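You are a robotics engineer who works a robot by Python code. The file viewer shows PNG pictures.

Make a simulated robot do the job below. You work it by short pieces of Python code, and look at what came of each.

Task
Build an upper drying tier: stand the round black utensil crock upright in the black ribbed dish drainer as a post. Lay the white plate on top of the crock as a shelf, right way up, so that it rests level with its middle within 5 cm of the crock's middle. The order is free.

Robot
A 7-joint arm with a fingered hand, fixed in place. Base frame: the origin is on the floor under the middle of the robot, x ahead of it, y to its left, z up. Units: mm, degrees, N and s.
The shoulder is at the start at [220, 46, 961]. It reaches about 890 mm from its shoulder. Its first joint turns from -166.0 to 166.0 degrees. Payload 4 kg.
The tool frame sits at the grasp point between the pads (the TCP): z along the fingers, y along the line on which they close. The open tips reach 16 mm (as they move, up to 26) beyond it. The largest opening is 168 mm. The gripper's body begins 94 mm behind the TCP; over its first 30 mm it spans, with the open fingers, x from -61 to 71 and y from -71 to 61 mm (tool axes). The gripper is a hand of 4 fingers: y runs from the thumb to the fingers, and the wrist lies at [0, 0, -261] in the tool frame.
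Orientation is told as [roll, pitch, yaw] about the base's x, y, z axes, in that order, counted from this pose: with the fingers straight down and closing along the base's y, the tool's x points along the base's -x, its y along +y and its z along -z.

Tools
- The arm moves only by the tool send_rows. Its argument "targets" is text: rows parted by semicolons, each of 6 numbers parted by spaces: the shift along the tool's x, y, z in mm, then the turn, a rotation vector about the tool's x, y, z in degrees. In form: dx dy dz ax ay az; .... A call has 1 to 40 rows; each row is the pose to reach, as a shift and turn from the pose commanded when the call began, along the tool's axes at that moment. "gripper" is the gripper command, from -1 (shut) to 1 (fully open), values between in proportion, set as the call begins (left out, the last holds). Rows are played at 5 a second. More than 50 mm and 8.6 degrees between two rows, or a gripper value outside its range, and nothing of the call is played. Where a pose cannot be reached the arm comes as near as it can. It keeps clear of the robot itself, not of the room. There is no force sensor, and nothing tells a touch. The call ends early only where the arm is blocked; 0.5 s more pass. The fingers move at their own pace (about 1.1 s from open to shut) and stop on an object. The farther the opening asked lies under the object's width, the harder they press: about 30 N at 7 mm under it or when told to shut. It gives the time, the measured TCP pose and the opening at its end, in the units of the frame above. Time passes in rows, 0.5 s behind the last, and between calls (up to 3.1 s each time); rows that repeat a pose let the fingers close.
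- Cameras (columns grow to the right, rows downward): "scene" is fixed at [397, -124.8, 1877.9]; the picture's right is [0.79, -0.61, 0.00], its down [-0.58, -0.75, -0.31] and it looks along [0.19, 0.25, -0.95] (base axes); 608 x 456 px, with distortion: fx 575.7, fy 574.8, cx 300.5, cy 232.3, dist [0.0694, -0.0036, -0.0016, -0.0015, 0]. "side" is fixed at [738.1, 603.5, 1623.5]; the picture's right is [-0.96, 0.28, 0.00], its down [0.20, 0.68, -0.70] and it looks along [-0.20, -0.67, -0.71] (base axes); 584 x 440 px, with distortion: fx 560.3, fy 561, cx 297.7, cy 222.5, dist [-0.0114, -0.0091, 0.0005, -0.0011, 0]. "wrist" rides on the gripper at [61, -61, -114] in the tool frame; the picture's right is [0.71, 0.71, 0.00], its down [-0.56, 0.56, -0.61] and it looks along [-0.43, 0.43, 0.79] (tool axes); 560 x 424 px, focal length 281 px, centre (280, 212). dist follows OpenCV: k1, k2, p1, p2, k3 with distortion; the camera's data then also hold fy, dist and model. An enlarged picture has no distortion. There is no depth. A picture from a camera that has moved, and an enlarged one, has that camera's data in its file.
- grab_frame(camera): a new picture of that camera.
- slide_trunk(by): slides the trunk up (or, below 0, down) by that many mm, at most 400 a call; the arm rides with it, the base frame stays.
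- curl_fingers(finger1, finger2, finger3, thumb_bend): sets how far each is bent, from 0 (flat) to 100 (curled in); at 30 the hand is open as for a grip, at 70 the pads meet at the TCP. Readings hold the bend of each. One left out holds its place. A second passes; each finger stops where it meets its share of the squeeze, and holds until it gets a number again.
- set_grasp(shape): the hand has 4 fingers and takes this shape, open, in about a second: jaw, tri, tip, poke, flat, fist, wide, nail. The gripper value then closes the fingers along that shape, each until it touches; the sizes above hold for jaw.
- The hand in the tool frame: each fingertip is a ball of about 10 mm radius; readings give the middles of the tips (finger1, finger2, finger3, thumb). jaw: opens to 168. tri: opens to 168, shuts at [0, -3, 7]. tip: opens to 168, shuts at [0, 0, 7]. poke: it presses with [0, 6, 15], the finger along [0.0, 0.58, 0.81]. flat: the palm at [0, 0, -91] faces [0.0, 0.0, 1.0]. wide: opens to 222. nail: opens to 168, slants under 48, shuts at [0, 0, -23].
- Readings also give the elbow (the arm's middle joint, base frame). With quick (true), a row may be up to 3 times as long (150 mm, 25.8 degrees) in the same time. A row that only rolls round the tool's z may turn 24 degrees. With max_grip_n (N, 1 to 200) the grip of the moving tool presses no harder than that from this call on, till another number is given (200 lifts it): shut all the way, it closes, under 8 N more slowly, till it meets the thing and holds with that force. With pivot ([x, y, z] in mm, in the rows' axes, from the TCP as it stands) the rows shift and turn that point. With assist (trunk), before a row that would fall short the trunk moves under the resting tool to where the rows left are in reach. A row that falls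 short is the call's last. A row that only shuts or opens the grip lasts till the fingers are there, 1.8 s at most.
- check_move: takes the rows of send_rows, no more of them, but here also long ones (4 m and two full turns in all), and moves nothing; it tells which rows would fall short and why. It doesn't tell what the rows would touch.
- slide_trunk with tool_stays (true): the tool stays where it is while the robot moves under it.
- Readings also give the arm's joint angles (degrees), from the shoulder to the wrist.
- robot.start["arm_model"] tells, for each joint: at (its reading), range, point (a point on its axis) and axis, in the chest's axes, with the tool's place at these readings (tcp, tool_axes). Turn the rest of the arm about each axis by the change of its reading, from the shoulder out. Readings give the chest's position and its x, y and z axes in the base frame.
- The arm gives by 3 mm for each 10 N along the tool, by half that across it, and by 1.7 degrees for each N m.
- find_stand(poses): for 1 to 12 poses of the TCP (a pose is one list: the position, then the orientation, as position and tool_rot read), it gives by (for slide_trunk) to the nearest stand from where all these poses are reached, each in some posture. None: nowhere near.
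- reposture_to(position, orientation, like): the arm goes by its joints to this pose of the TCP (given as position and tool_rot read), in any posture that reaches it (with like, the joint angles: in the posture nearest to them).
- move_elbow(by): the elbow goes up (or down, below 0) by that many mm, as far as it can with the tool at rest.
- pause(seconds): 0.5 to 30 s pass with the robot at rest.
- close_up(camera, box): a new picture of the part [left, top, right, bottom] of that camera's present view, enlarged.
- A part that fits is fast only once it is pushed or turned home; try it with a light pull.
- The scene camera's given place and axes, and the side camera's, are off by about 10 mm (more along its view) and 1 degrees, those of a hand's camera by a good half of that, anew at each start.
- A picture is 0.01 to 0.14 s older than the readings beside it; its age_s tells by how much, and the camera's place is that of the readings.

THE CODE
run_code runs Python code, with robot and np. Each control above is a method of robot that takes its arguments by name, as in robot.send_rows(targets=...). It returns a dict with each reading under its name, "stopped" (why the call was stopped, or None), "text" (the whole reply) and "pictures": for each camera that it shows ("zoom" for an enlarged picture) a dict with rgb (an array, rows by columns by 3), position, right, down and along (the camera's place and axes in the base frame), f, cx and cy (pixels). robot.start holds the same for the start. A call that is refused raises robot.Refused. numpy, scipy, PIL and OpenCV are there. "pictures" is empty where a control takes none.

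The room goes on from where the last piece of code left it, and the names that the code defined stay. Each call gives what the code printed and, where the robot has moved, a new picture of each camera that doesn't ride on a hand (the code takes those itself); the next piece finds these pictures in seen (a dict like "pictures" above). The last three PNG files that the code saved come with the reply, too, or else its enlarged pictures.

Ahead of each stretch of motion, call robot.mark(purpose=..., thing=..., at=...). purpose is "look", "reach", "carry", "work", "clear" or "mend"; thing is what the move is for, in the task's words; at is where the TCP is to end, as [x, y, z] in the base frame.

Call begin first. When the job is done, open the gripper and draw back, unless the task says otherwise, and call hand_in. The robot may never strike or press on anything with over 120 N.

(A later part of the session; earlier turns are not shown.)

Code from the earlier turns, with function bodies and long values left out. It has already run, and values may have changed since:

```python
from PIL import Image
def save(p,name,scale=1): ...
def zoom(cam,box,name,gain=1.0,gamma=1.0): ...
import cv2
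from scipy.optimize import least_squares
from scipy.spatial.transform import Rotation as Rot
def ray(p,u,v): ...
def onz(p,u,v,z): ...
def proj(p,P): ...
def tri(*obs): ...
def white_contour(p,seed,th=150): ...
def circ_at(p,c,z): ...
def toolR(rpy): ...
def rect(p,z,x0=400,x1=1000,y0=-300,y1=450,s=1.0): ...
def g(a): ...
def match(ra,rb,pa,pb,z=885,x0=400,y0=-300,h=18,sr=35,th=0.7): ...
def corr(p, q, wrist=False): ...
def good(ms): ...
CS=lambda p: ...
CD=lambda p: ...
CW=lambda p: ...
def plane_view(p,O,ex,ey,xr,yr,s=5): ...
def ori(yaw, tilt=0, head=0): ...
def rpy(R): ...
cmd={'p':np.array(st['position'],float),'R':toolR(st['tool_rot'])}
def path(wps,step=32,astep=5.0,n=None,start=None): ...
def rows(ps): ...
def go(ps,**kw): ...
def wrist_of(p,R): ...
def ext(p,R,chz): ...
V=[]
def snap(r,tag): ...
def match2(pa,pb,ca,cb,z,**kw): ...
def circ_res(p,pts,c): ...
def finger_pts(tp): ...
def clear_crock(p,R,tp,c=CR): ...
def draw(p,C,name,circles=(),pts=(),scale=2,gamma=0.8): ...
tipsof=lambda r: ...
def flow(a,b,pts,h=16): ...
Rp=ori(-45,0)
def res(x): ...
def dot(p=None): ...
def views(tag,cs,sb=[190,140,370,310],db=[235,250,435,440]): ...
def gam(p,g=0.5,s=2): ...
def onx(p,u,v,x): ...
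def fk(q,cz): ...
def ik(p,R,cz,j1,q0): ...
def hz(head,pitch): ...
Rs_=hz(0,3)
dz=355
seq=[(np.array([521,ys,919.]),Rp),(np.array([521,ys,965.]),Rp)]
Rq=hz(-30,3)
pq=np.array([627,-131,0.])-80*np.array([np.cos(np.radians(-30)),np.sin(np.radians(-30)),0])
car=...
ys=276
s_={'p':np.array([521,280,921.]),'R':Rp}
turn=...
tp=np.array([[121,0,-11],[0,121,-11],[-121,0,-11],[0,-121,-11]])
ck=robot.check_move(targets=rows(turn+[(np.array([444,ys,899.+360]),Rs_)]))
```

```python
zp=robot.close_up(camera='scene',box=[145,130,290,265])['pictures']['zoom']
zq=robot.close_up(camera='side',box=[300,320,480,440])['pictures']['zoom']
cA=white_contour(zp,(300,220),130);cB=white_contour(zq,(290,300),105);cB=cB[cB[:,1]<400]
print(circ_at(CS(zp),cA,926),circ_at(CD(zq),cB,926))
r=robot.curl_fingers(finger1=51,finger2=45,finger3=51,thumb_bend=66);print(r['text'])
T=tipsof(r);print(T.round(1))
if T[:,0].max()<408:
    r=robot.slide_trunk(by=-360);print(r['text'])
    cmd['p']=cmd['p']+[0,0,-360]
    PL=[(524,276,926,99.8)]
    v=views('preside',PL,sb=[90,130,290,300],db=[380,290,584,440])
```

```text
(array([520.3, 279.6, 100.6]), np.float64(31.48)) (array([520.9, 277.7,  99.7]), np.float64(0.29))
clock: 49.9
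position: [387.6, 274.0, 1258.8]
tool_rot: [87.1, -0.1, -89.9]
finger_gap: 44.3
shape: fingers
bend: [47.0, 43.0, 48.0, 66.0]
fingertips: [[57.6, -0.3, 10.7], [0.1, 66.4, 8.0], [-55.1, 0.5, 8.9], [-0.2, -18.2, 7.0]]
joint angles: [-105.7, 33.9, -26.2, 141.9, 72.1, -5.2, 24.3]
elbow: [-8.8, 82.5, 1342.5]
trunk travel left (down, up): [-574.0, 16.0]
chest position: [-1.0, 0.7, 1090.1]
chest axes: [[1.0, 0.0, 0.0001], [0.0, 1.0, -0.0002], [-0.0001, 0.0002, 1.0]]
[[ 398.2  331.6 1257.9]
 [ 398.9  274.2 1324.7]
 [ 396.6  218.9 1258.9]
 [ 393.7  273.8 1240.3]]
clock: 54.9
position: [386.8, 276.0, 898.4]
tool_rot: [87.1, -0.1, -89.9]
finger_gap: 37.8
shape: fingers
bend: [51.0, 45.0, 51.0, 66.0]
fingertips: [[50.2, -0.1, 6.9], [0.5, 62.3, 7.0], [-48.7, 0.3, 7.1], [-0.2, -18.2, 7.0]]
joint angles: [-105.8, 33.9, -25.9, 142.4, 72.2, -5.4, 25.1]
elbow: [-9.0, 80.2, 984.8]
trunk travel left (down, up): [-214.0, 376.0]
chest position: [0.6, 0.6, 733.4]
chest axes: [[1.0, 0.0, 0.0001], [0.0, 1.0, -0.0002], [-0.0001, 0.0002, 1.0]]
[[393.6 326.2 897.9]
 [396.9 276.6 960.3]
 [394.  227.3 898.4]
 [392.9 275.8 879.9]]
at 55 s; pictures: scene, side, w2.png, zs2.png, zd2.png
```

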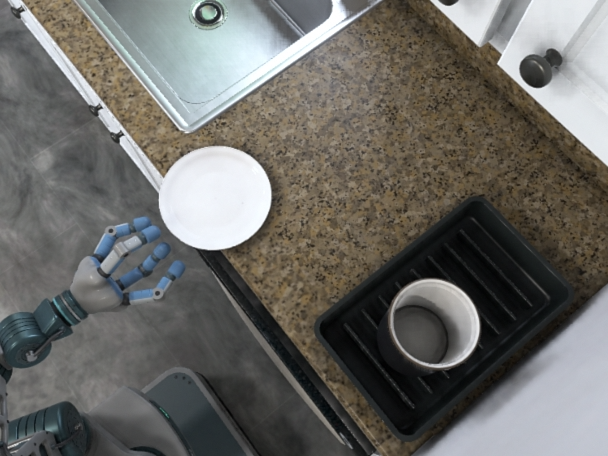

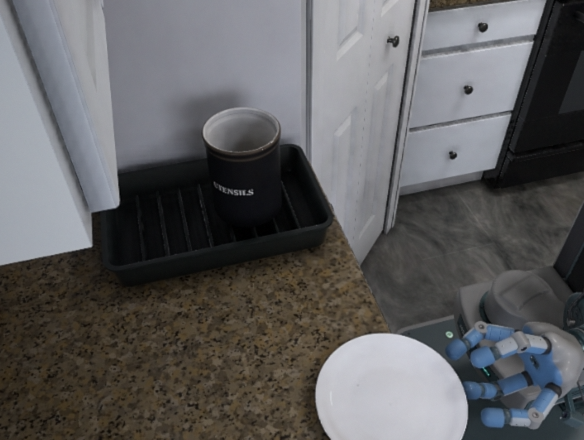

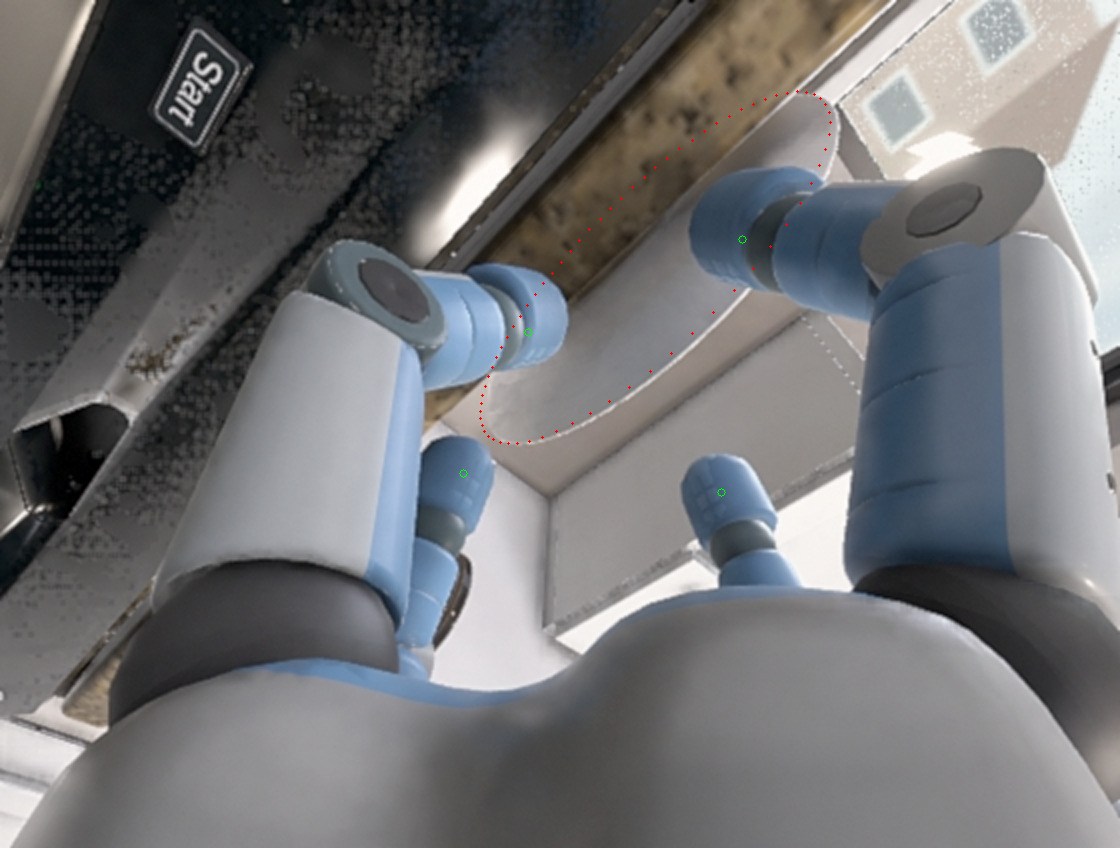

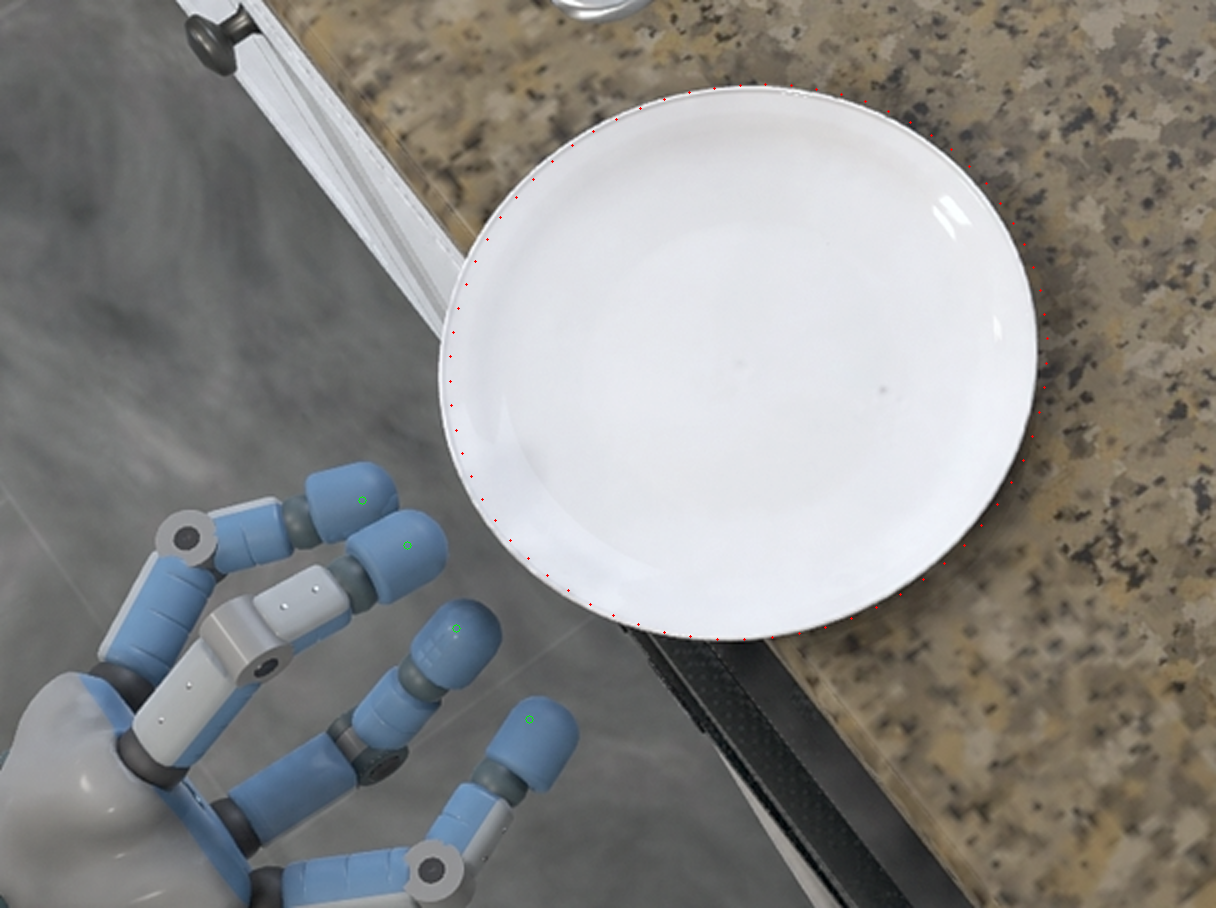

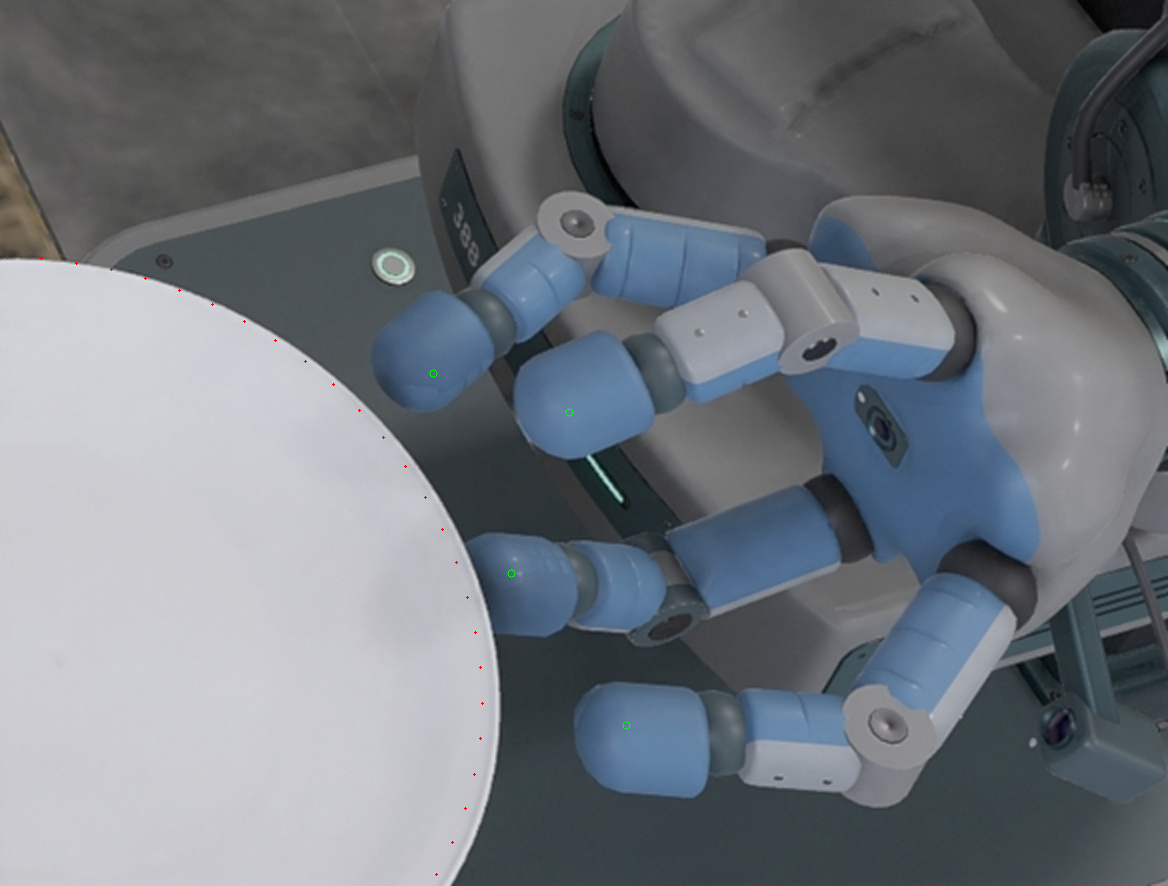

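```python
r=robot.set_grasp(shape='flat');print(r['text']);print(tipsof(r).round(1))
r=robot.curl_fingers(finger2=52,thumb_bend=65);print(r['text'])
PL=[(520.8,278.3,926,99.8)]
v=views('fork',PL,sb=[90,130,290,300],db=[380,290,584,440])
```

```text
clock: 55.8
position: [386.8, 276.0, 897.9]
tool_rot: [87.0, -0.1, -89.9]
finger_gap: 0.0
shape: flat
bend: [58.0, 54.0, 58.0, 70.0]
fingertips: [[28.5, 0.3, 17.0], [0.0, 36.2, 18.1], [-28.1, 0.0, 17.4], [0.1, 22.3, -4.3]]
joint angles: [-105.8, 33.9, -25.9, 142.5, 72.2, -5.4, 25.1]
elbow: [-9.0, 80.2, 984.8]
trunk travel left (down, up): [-214.0, 376.0]
chest position: [0.6, 0.6, 733.4]
chest axes: [[1.0, 0.0, 0.0], [0.0, 1.0, -0.0002], [0.0, 0.0002, 1.0]]
[[403.7 304.5 897.3]
 [406.8 276.1 933.1]
 [404.2 247.9 897. ]
 [383.7 276.1 920.4]]
clock: 57.2
position: [388.1, 273.7, 898.1]
tool_rot: [87.0, -0.1, -89.9]
finger_gap: 16.6
shape: fingers
bend: [58.0, 45.0, 59.0, 66.0]
fingertips: [[25.1, -0.1, 17.2], [-0.7, 59.4, 16.6], [-25.0, -0.3, 17.2], [0.1, -14.6, 5.7]]
joint angles: [-105.8, 33.9, -25.9, 142.5, 72.2, -5.4, 25.2]
elbow: [-9.0, 80.2, 984.8]
trunk travel left (down, up): [-214.0, 376.0]
chest position: [0.6, 0.6, 733.4]
chest axes: [[1.0, 0.0, 0.0], [0.0, 1.0, -0.0002], [0.0, 0.0002, 1.0]]
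[[405.2 298.8 897.1]
 [407.8 273.1 956.6]
 [405.3 248.7 896.9]
 [393.  273.8 883.2]]
at 57 s; pictures: scene, side, w2.png, zs2.png, zd2.png
```

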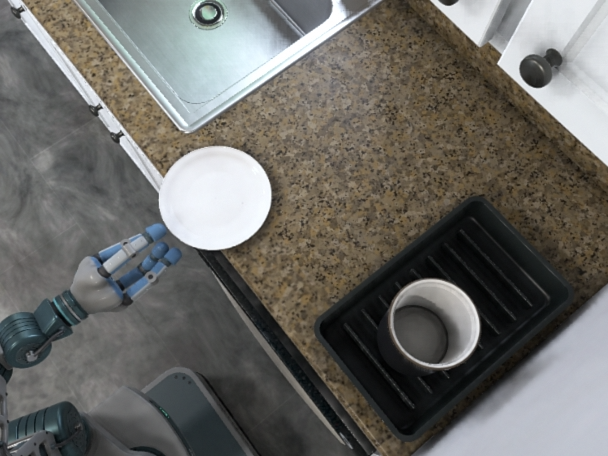

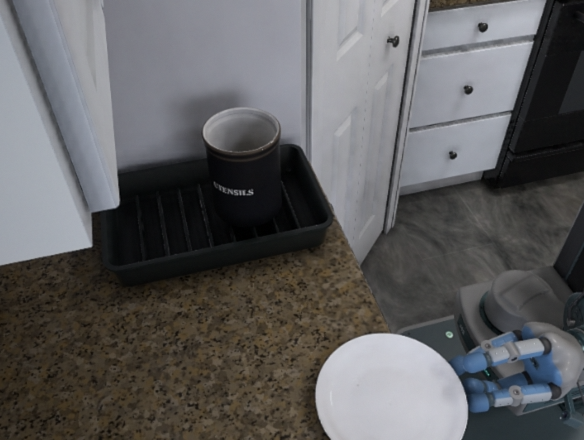

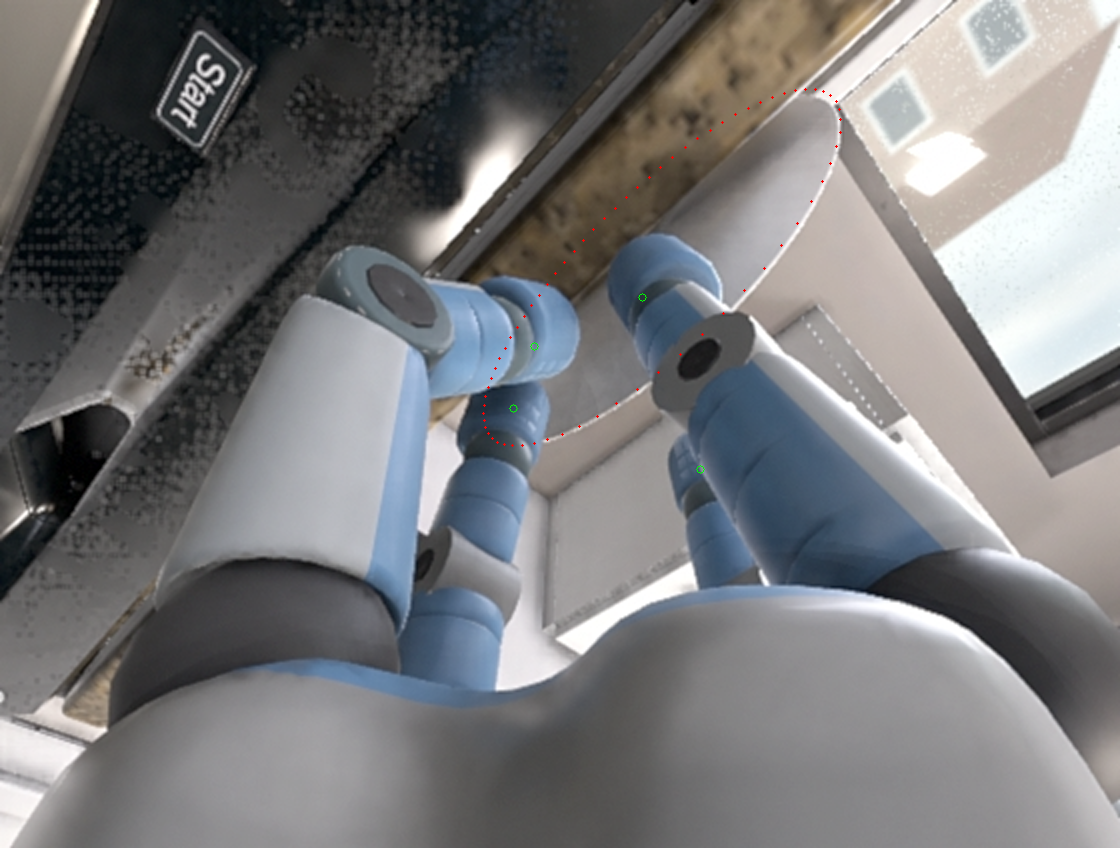

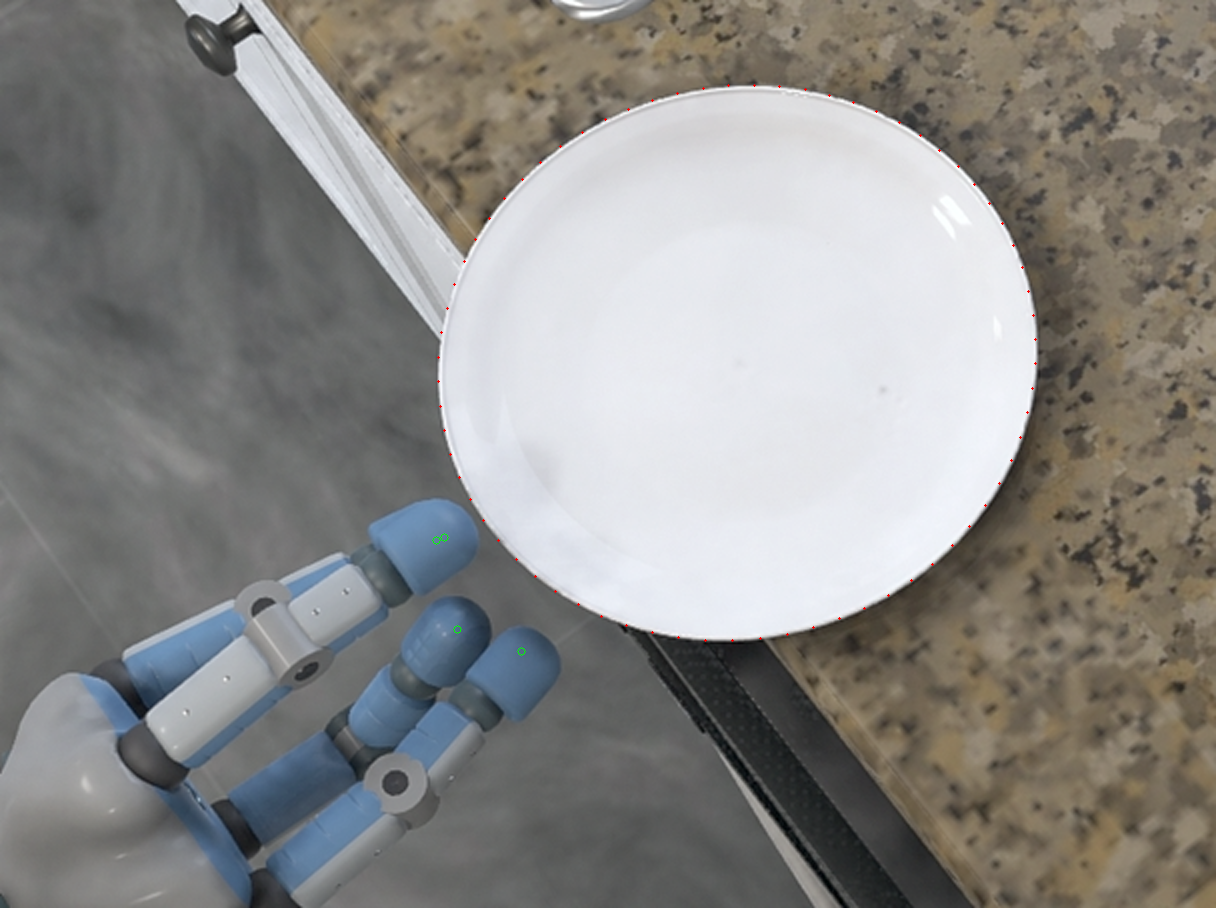

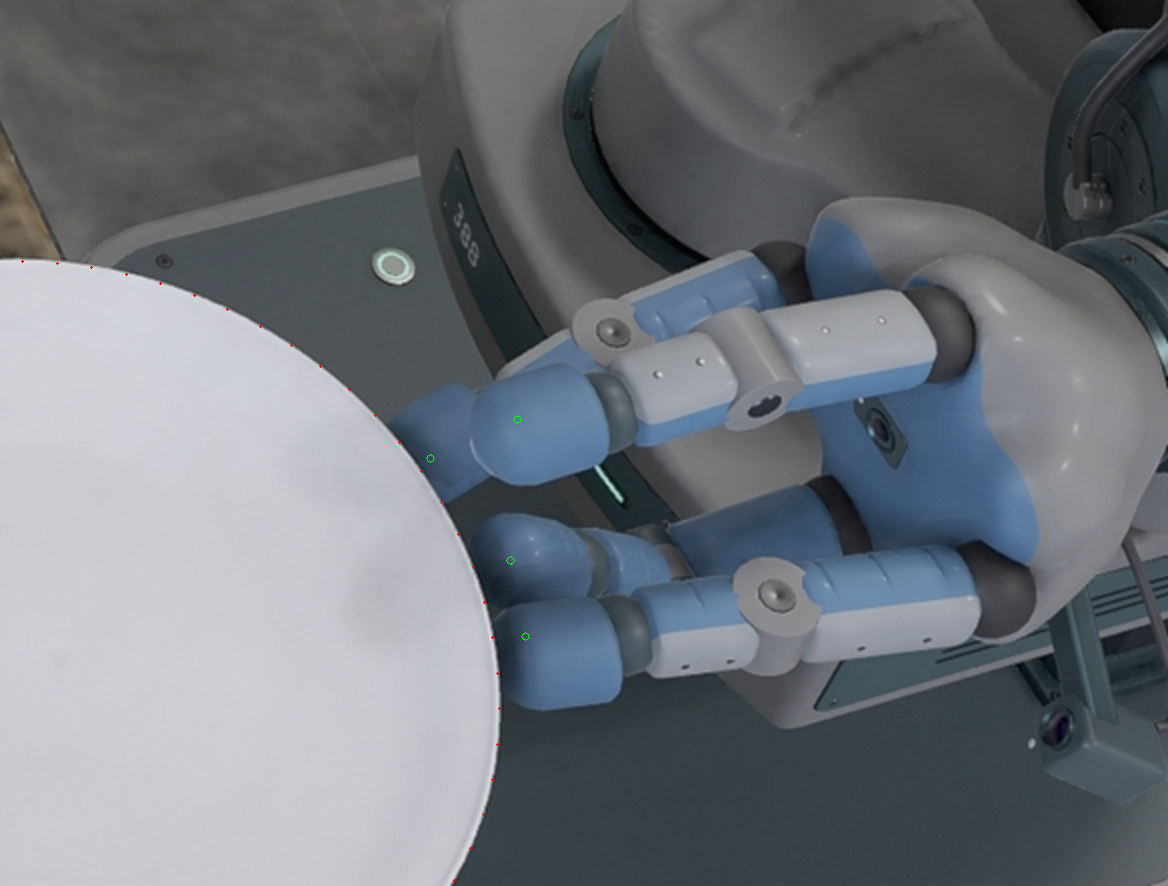

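```python
ps=[(np.array(p,float),Rs_) for p in ([396,277,897],[409,278,895],[422,278.5,894.5],[432,278.5,895],[436.5,278.5,897],[437,278.5,900],[437,278.5,902])]
ck=robot.check_move(targets=rows(ps));print(ck['text'])
if 'every row' in ck['text']:
    r=go(ps)
    v=views('under',PL,sb=[110,130,290,280],db=[340,300,560,440])
```

```text
every row is in reach
fingertips at the last pose, as now bent (base frame): [[454.0, 302.0, 900.0], [457.0, 277.0, 959.0], [454.0, 252.0, 900.0], [441.0, 277.0, 886.0]]
clock: 59.1
position: [435.9, 277.7, 899.8]
tool_rot: [87.0, -0.1, -90.0]
finger_gap: 19.0
shape: fingers
bend: [58.0, 49.0, 59.0, 65.0]
fingertips: [[25.1, -0.1, 17.2], [-0.2, 51.5, 9.5], [-25.0, -0.3, 17.2], [0.0, -20.1, 5.9]]
joint angles: [-97.9, 37.2, -23.7, 138.6, 61.8, -9.2, 21.7]
elbow: [0.7, 100.2, 984.3]
joints allow a turn about the tool's z of: [100.0, -190.0]
trunk travel left (down, up): [-214.0, 376.0]
chest position: [0.1, -0.0, 731.1]
chest axes: [[1.0, 0.0, 0.0], [0.0, 1.0, -0.0003], [0.0, 0.0003, 1.0]]
commanded [437.  278.5 902. ] [87.0, 0.0, -90.0]
[[453.1 302.8 898.8]
 [448.1 277.6 950.7]
 [453.1 252.7 898.6]
 [440.7 277.7 879.4]]
at 59 s; pictures: scene, side, w2.png, zs2.png, zd2.png
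```

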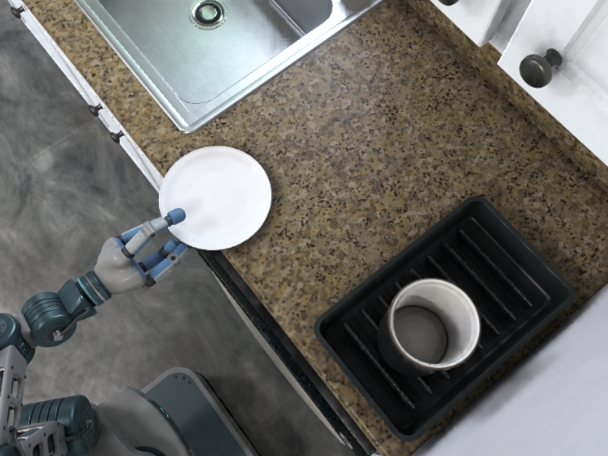

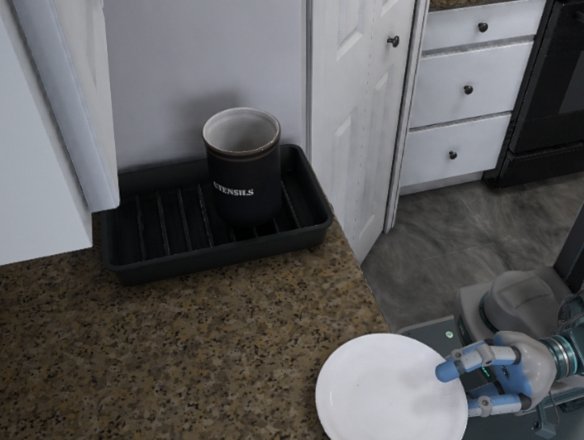

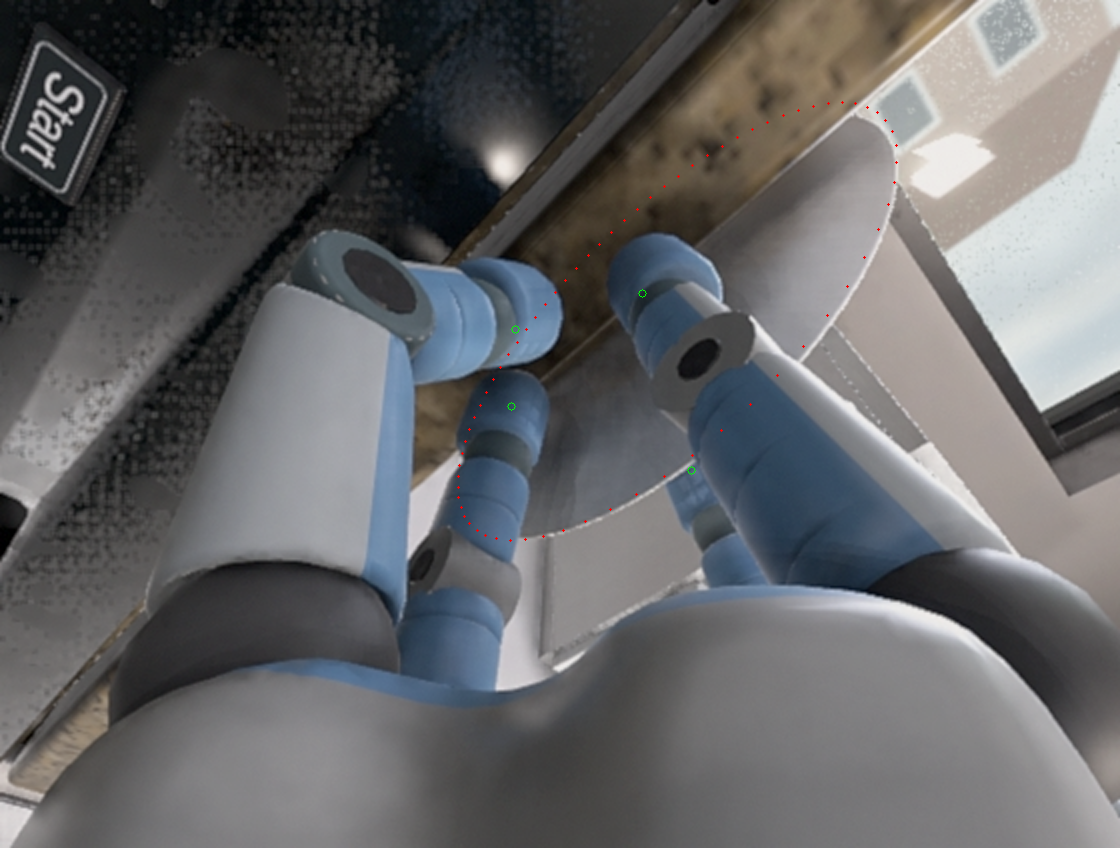

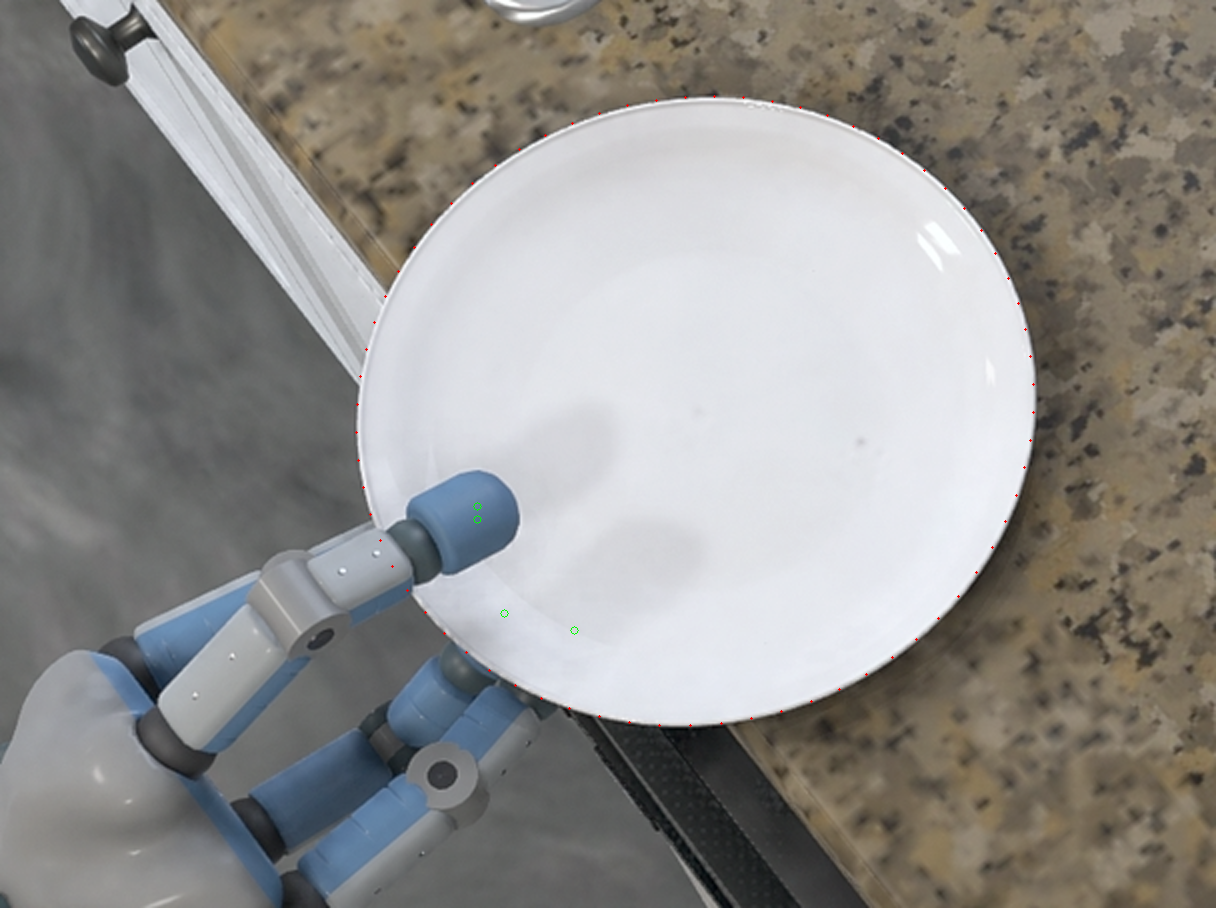

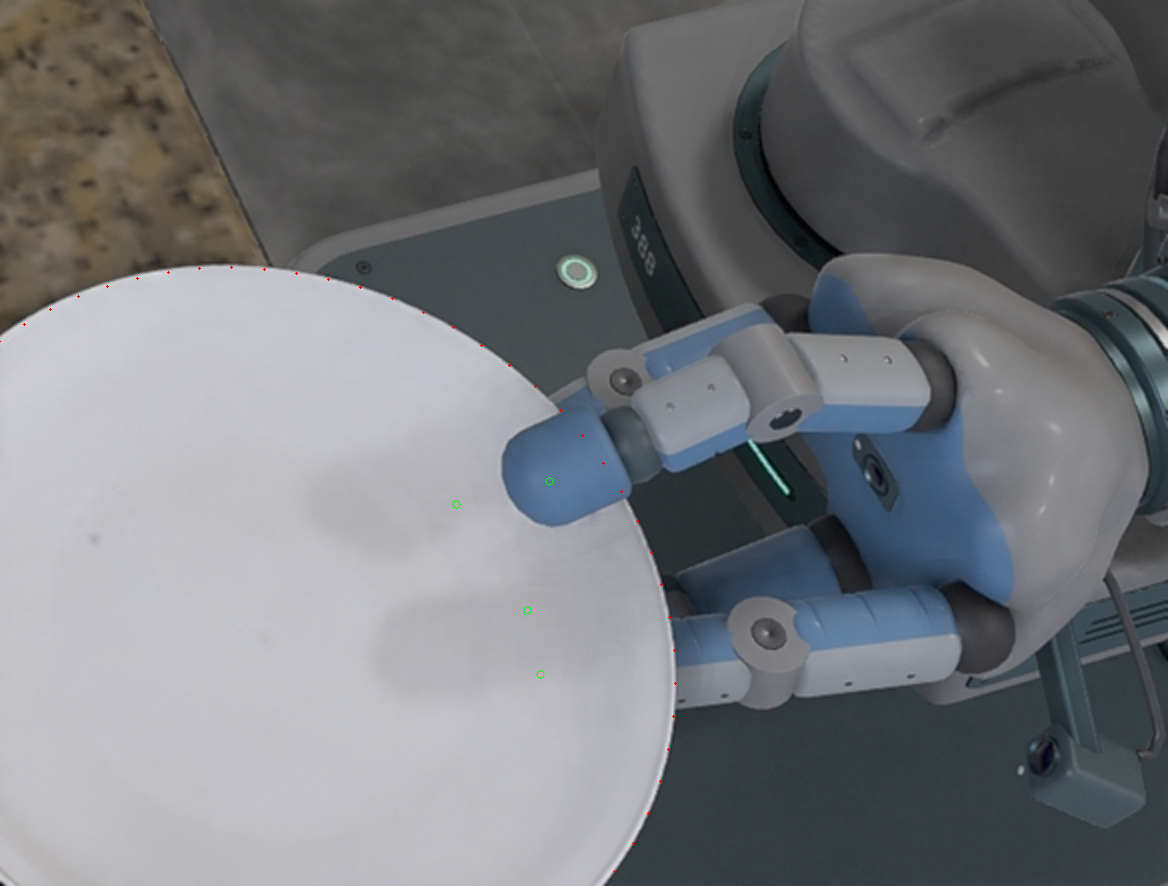

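```python
r=go([(np.array([437.5,278.8,z]),Rs_) for z in (904,906)])
a=robot.close_up(camera='scene',box=[110,130,290,280])['pictures']['zoom']
r=robot.curl_fingers(finger2=68);print(r['text'])
r=robot.pause(seconds=1.0);print(r['text'])
v=views('clamp',PL,sb=[110,130,290,280],db=[340,300,560,440])
def hl(p):
    g_=cv2.cvtColor(np.asarray(p['rgb']),cv2.COLOR_RGB2GRAY)[90:220,430:520];return cv2.resize(np.clip((g_.astype(float)-190)*4,0,255).astype('uint8'),None,fx=4,fy=4)
Image.fromarray(np.hstack([hl(V[-2]['zs']),hl(a),hl(v['zs'])])).save('hl.png')
```

```text
clock: 59.9
position: [437.4, 276.7, 904.6]
tool_rot: [87.0, -0.1, -90.0]
finger_gap: 19.0
shape: fingers
bend: [58.0, 52.0, 59.0, 65.0]
fingertips: [[25.1, -0.1, 17.2], [-0.1, 46.5, 7.1], [-25.0, -0.3, 17.2], [0.0, -20.1, 5.9]]
joint angles: [-97.7, 37.1, -24.0, 137.8, 61.6, -8.6, 20.7]
elbow: [1.5, 96.4, 985.8]
joints allow a turn about the tool's z of: [110.0, -190.0]
trunk travel left (down, up): [-214.0, 376.0]
chest position: [0.1, -0.1, 731.1]
chest axes: [[1.0, 0.0, 0.0001], [0.0, 1.0, -0.0002], [-0.0001, 0.0002, 1.0]]
commanded [437.5 278.8 906. ] [87.0, 0.0, -90.0]
clock: 61.2
position: [437.0, 277.1, 906.5]
tool_rot: [87.3, -0.1, -90.0]
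finger_gap: 19.0
shape: fingers
bend: [58.0, 63.0, 59.0, 65.0]
fingertips: [[25.1, -0.1, 17.2], [0.0, 23.8, 9.4], [-25.0, -0.3, 17.2], [0.0, -20.1, 5.9]]
joint angles: [-97.7, 37.1, -24.0, 137.7, 61.7, -8.7, 20.7]
elbow: [1.5, 96.4, 985.8]
trunk travel left (down, up): [-214.0, 376.0]
chest position: [-0.0, -0.1, 731.2]
chest axes: [[1.0, 0.0, 0.0002], [0.0, 1.0, -0.0001], [-0.0002, 0.0001, 1.0]]
clock: 62.2
position: [436.7, 276.6, 907.7]
tool_rot: [87.4, 0.0, -90.0]
finger_gap: 19.0
shape: fingers
bend: [58.0, 64.0, 59.0, 65.0]
fingertips: [[25.1, -0.1, 17.2], [-0.2, 21.0, 10.1], [-25.0, -0.3, 17.2], [0.0, -20.1, 5.9]]
joint angles: [-97.7, 37.1, -24.1, 137.6, 61.7, -8.8, 20.6]
elbow: [1.5, 96.4, 985.8]
trunk travel left (down, up): [-214.0, 376.0]
chest position: [-0.1, -0.2, 731.1]
chest axes: [[1.0, 0.0, 0.0003], [0.0, 1.0, 0.0], [-0.0003, 0.0, 1.0]]
[[453.9 301.7 906.8]
 [447.7 276.4 928.2]
 [453.9 251.6 906.6]
 [441.7 276.6 887.4]]
at 62 s; pictures: scene, side, zs2.png, zd2.png, hl.png
```

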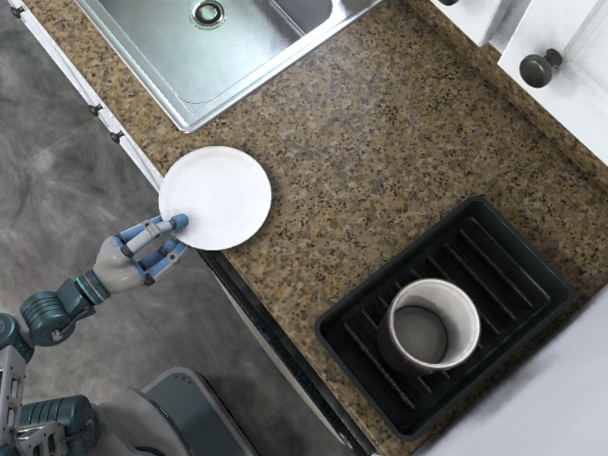

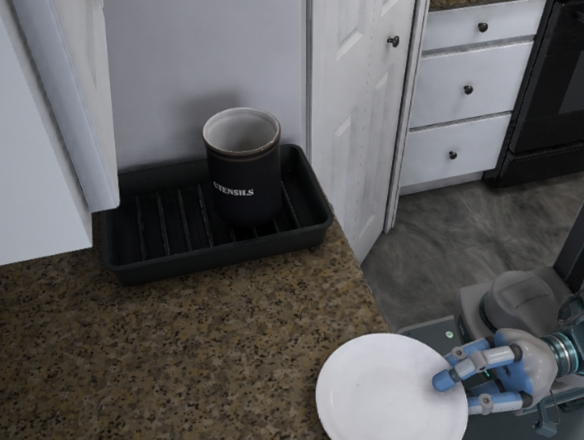

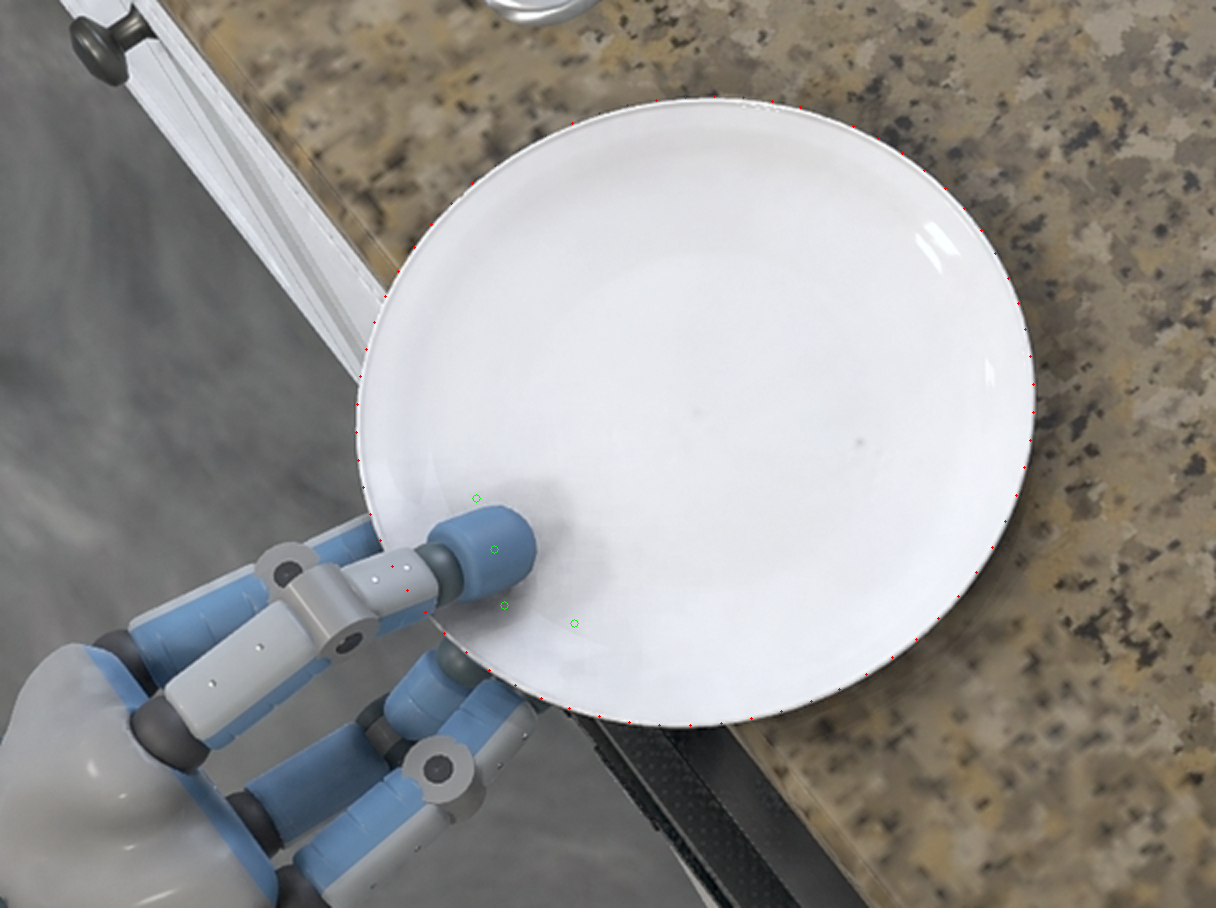

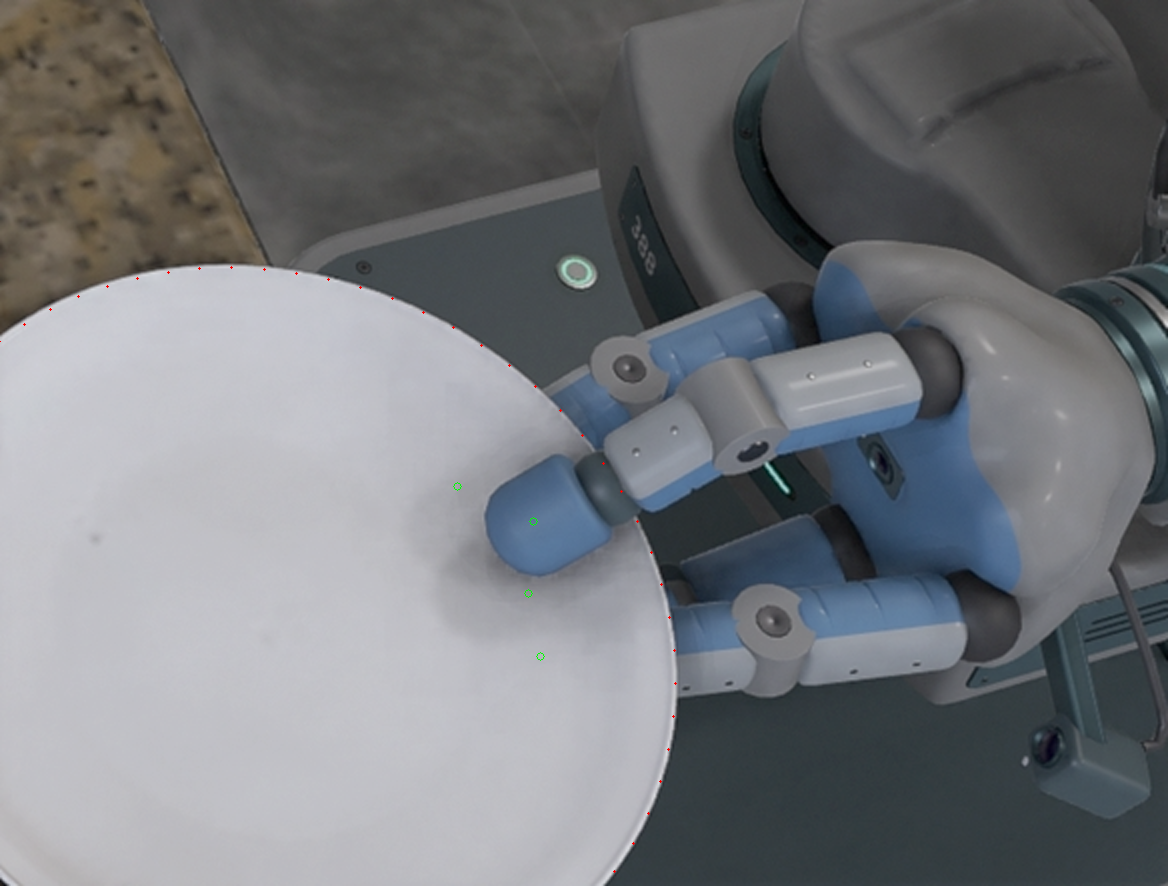

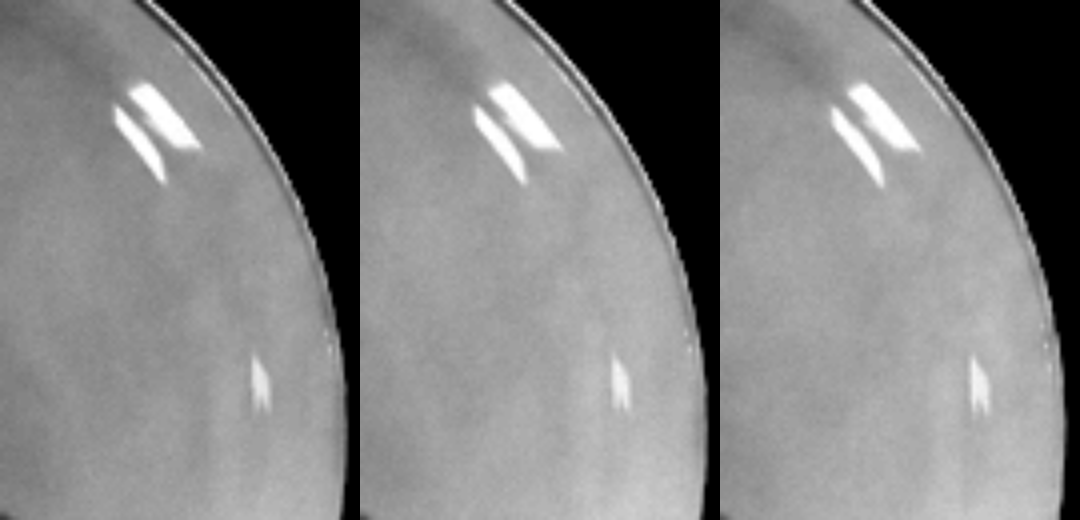

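```python
def plate_pose(obs,x0):
    # obs: list of (camera, pixel points on the outer rim); returns centre, tilts about x and y (deg)
    def f(x):
        n=Rot.from_euler('xy',x[3:5],degrees=True).apply([0,0,1]);out=[]
        for p,pts in obs:
            for u,v_ in pts:
                o,d=ray(p,u,v_);P=o+d*((x[:3]-o)@n)/(d@n);out.append(np.linalg.norm(P-x[:3])-99.7)
        return np.array(out)
    s=least_squares(f,x0,loss='cauchy',f_scale=0.5)
    return s.x,np.median(np.abs(s.fun)),np.mean(np.abs(s.fun)<1)
def rim_pts(p,x,half=10,n=90):
    # strongest bright-to-dark step, going outward, near the predicted rim
    from scipy.ndimage import map_coordinates
    g_=cv2.GaussianBlur(np.asarray(p['rgb']).min(2).astype('float32'),(0,0),0.8)
    Rr=Rot.from_euler('xy',x[3:5],degrees=True).as_matrix();t=np.linspace(0,2*np.pi,n,endpoint=False)
    e=np.stack([np.cos(t),np.sin(t),0*t],1)@Rr.T;uv=proj(p,x[:3]+99.7*e);c=proj(p,x[:3])[0];out=[]
    s=np.arange(-half,half+.1,0.5)
    for u in uv:
        d=(u-c)/np.linalg.norm(u-c);L=u+np.outer(s,d)
        if L.min()<2 or L[:,0].max()>g_.shape[1]-3 or L[:,1].max()>g_.shape[0]-3: continue
        pr=map_coordinates(g_,L[:,::-1].T,order=1);gr=pr[:-2]-pr[2:];i=gr.argmax()
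        if gr[i]>12 and pr[max(i-4,0)]>110: out.append(L[i+1])
    return out
def fit_plate(v,x0,halves=(30,12,5)):
    x=np.array(x0,float)
    for h in halves:
        obs=[(c,rim_pts(c,x,h)) for c in (CS(v['zs']),CD(v['zd']))]
        x,m,fr=plate_pose(obs,x)
    print('plate centre',x[:3].round(1),'tilt about x,y',x[3:].round(1),'res',round(m,2),round(fr,2),[len(o[1]) for o in obs])
    return x
xp=fit_plate(v,[520.8,278.3,926,0,0])
r=robot.curl_fingers(finger2=85);print(r['text'])
r=robot.pause(seconds=0.8);print(r['text'])
v=views('clamp2',PL,sb=[110,130,290,280],db=[300,290,540,440])
xp=fit_plate(v,xp)
```

```text
plate centre [520.5 277.7 926.6] tilt about x,y [-0.  -0.1] res 0.28 1.0 [86, 37]
clock: 63.2
position: [436.7, 276.6, 907.5]
tool_rot: [87.3, 0.0, -90.0]
finger_gap: 19.0
shape: fingers
bend: [58.0, 65.0, 59.0, 65.0]
fingertips: [[25.1, -0.1, 17.2], [0.1, 19.0, 8.4], [-25.0, -0.3, 17.2], [0.0, -20.1, 5.9]]
joint angles: [-97.7, 37.1, -24.1, 137.6, 61.7, -8.7, 20.5]
elbow: [1.5, 96.4, 985.8]
trunk travel left (down, up): [-214.0, 376.0]
chest position: [-0.0, -0.2, 731.1]
chest axes: [[1.0, 0.0, 0.0002], [0.0, 1.0, 0.0], [-0.0002, 0.0, 1.0]]
clock: 64.0
position: [436.7, 276.6, 907.5]
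tool_rot: [87.3, 0.0, -90.0]
finger_gap: 19.0
shape: fingers
bend: [58.0, 65.0, 59.0, 65.0]
fingertips: [[25.1, -0.1, 17.2], [0.1, 19.0, 8.4], [-25.0, -0.3, 17.2], [0.0, -20.1, 5.9]]
joint angles: [-97.7, 37.1, -24.1, 137.6, 61.7, -8.7, 20.5]
elbow: [1.5, 96.4, 985.8]
trunk travel left (down, up): [-214.0, 376.0]
chest position: [-0.0, -0.2, 731.1]
chest axes: [[1.0, 0.0, 0.0002], [0.0, 1.0, 0.0], [-0.0002, 0.0, 1.0]]
[[453.9 301.7 906.6]
 [446.  276.7 926.1]
 [453.9 251.6 906.4]
 [441.6 276.6 887.1]]
plate centre [519.1 277.6 929.7] tilt about x,y [ 0.  -3.9] res 0.28 0.99 [84, 61]
at 64 s; pictures: scene, side, w2.png, zs2.png, zd2.png
```

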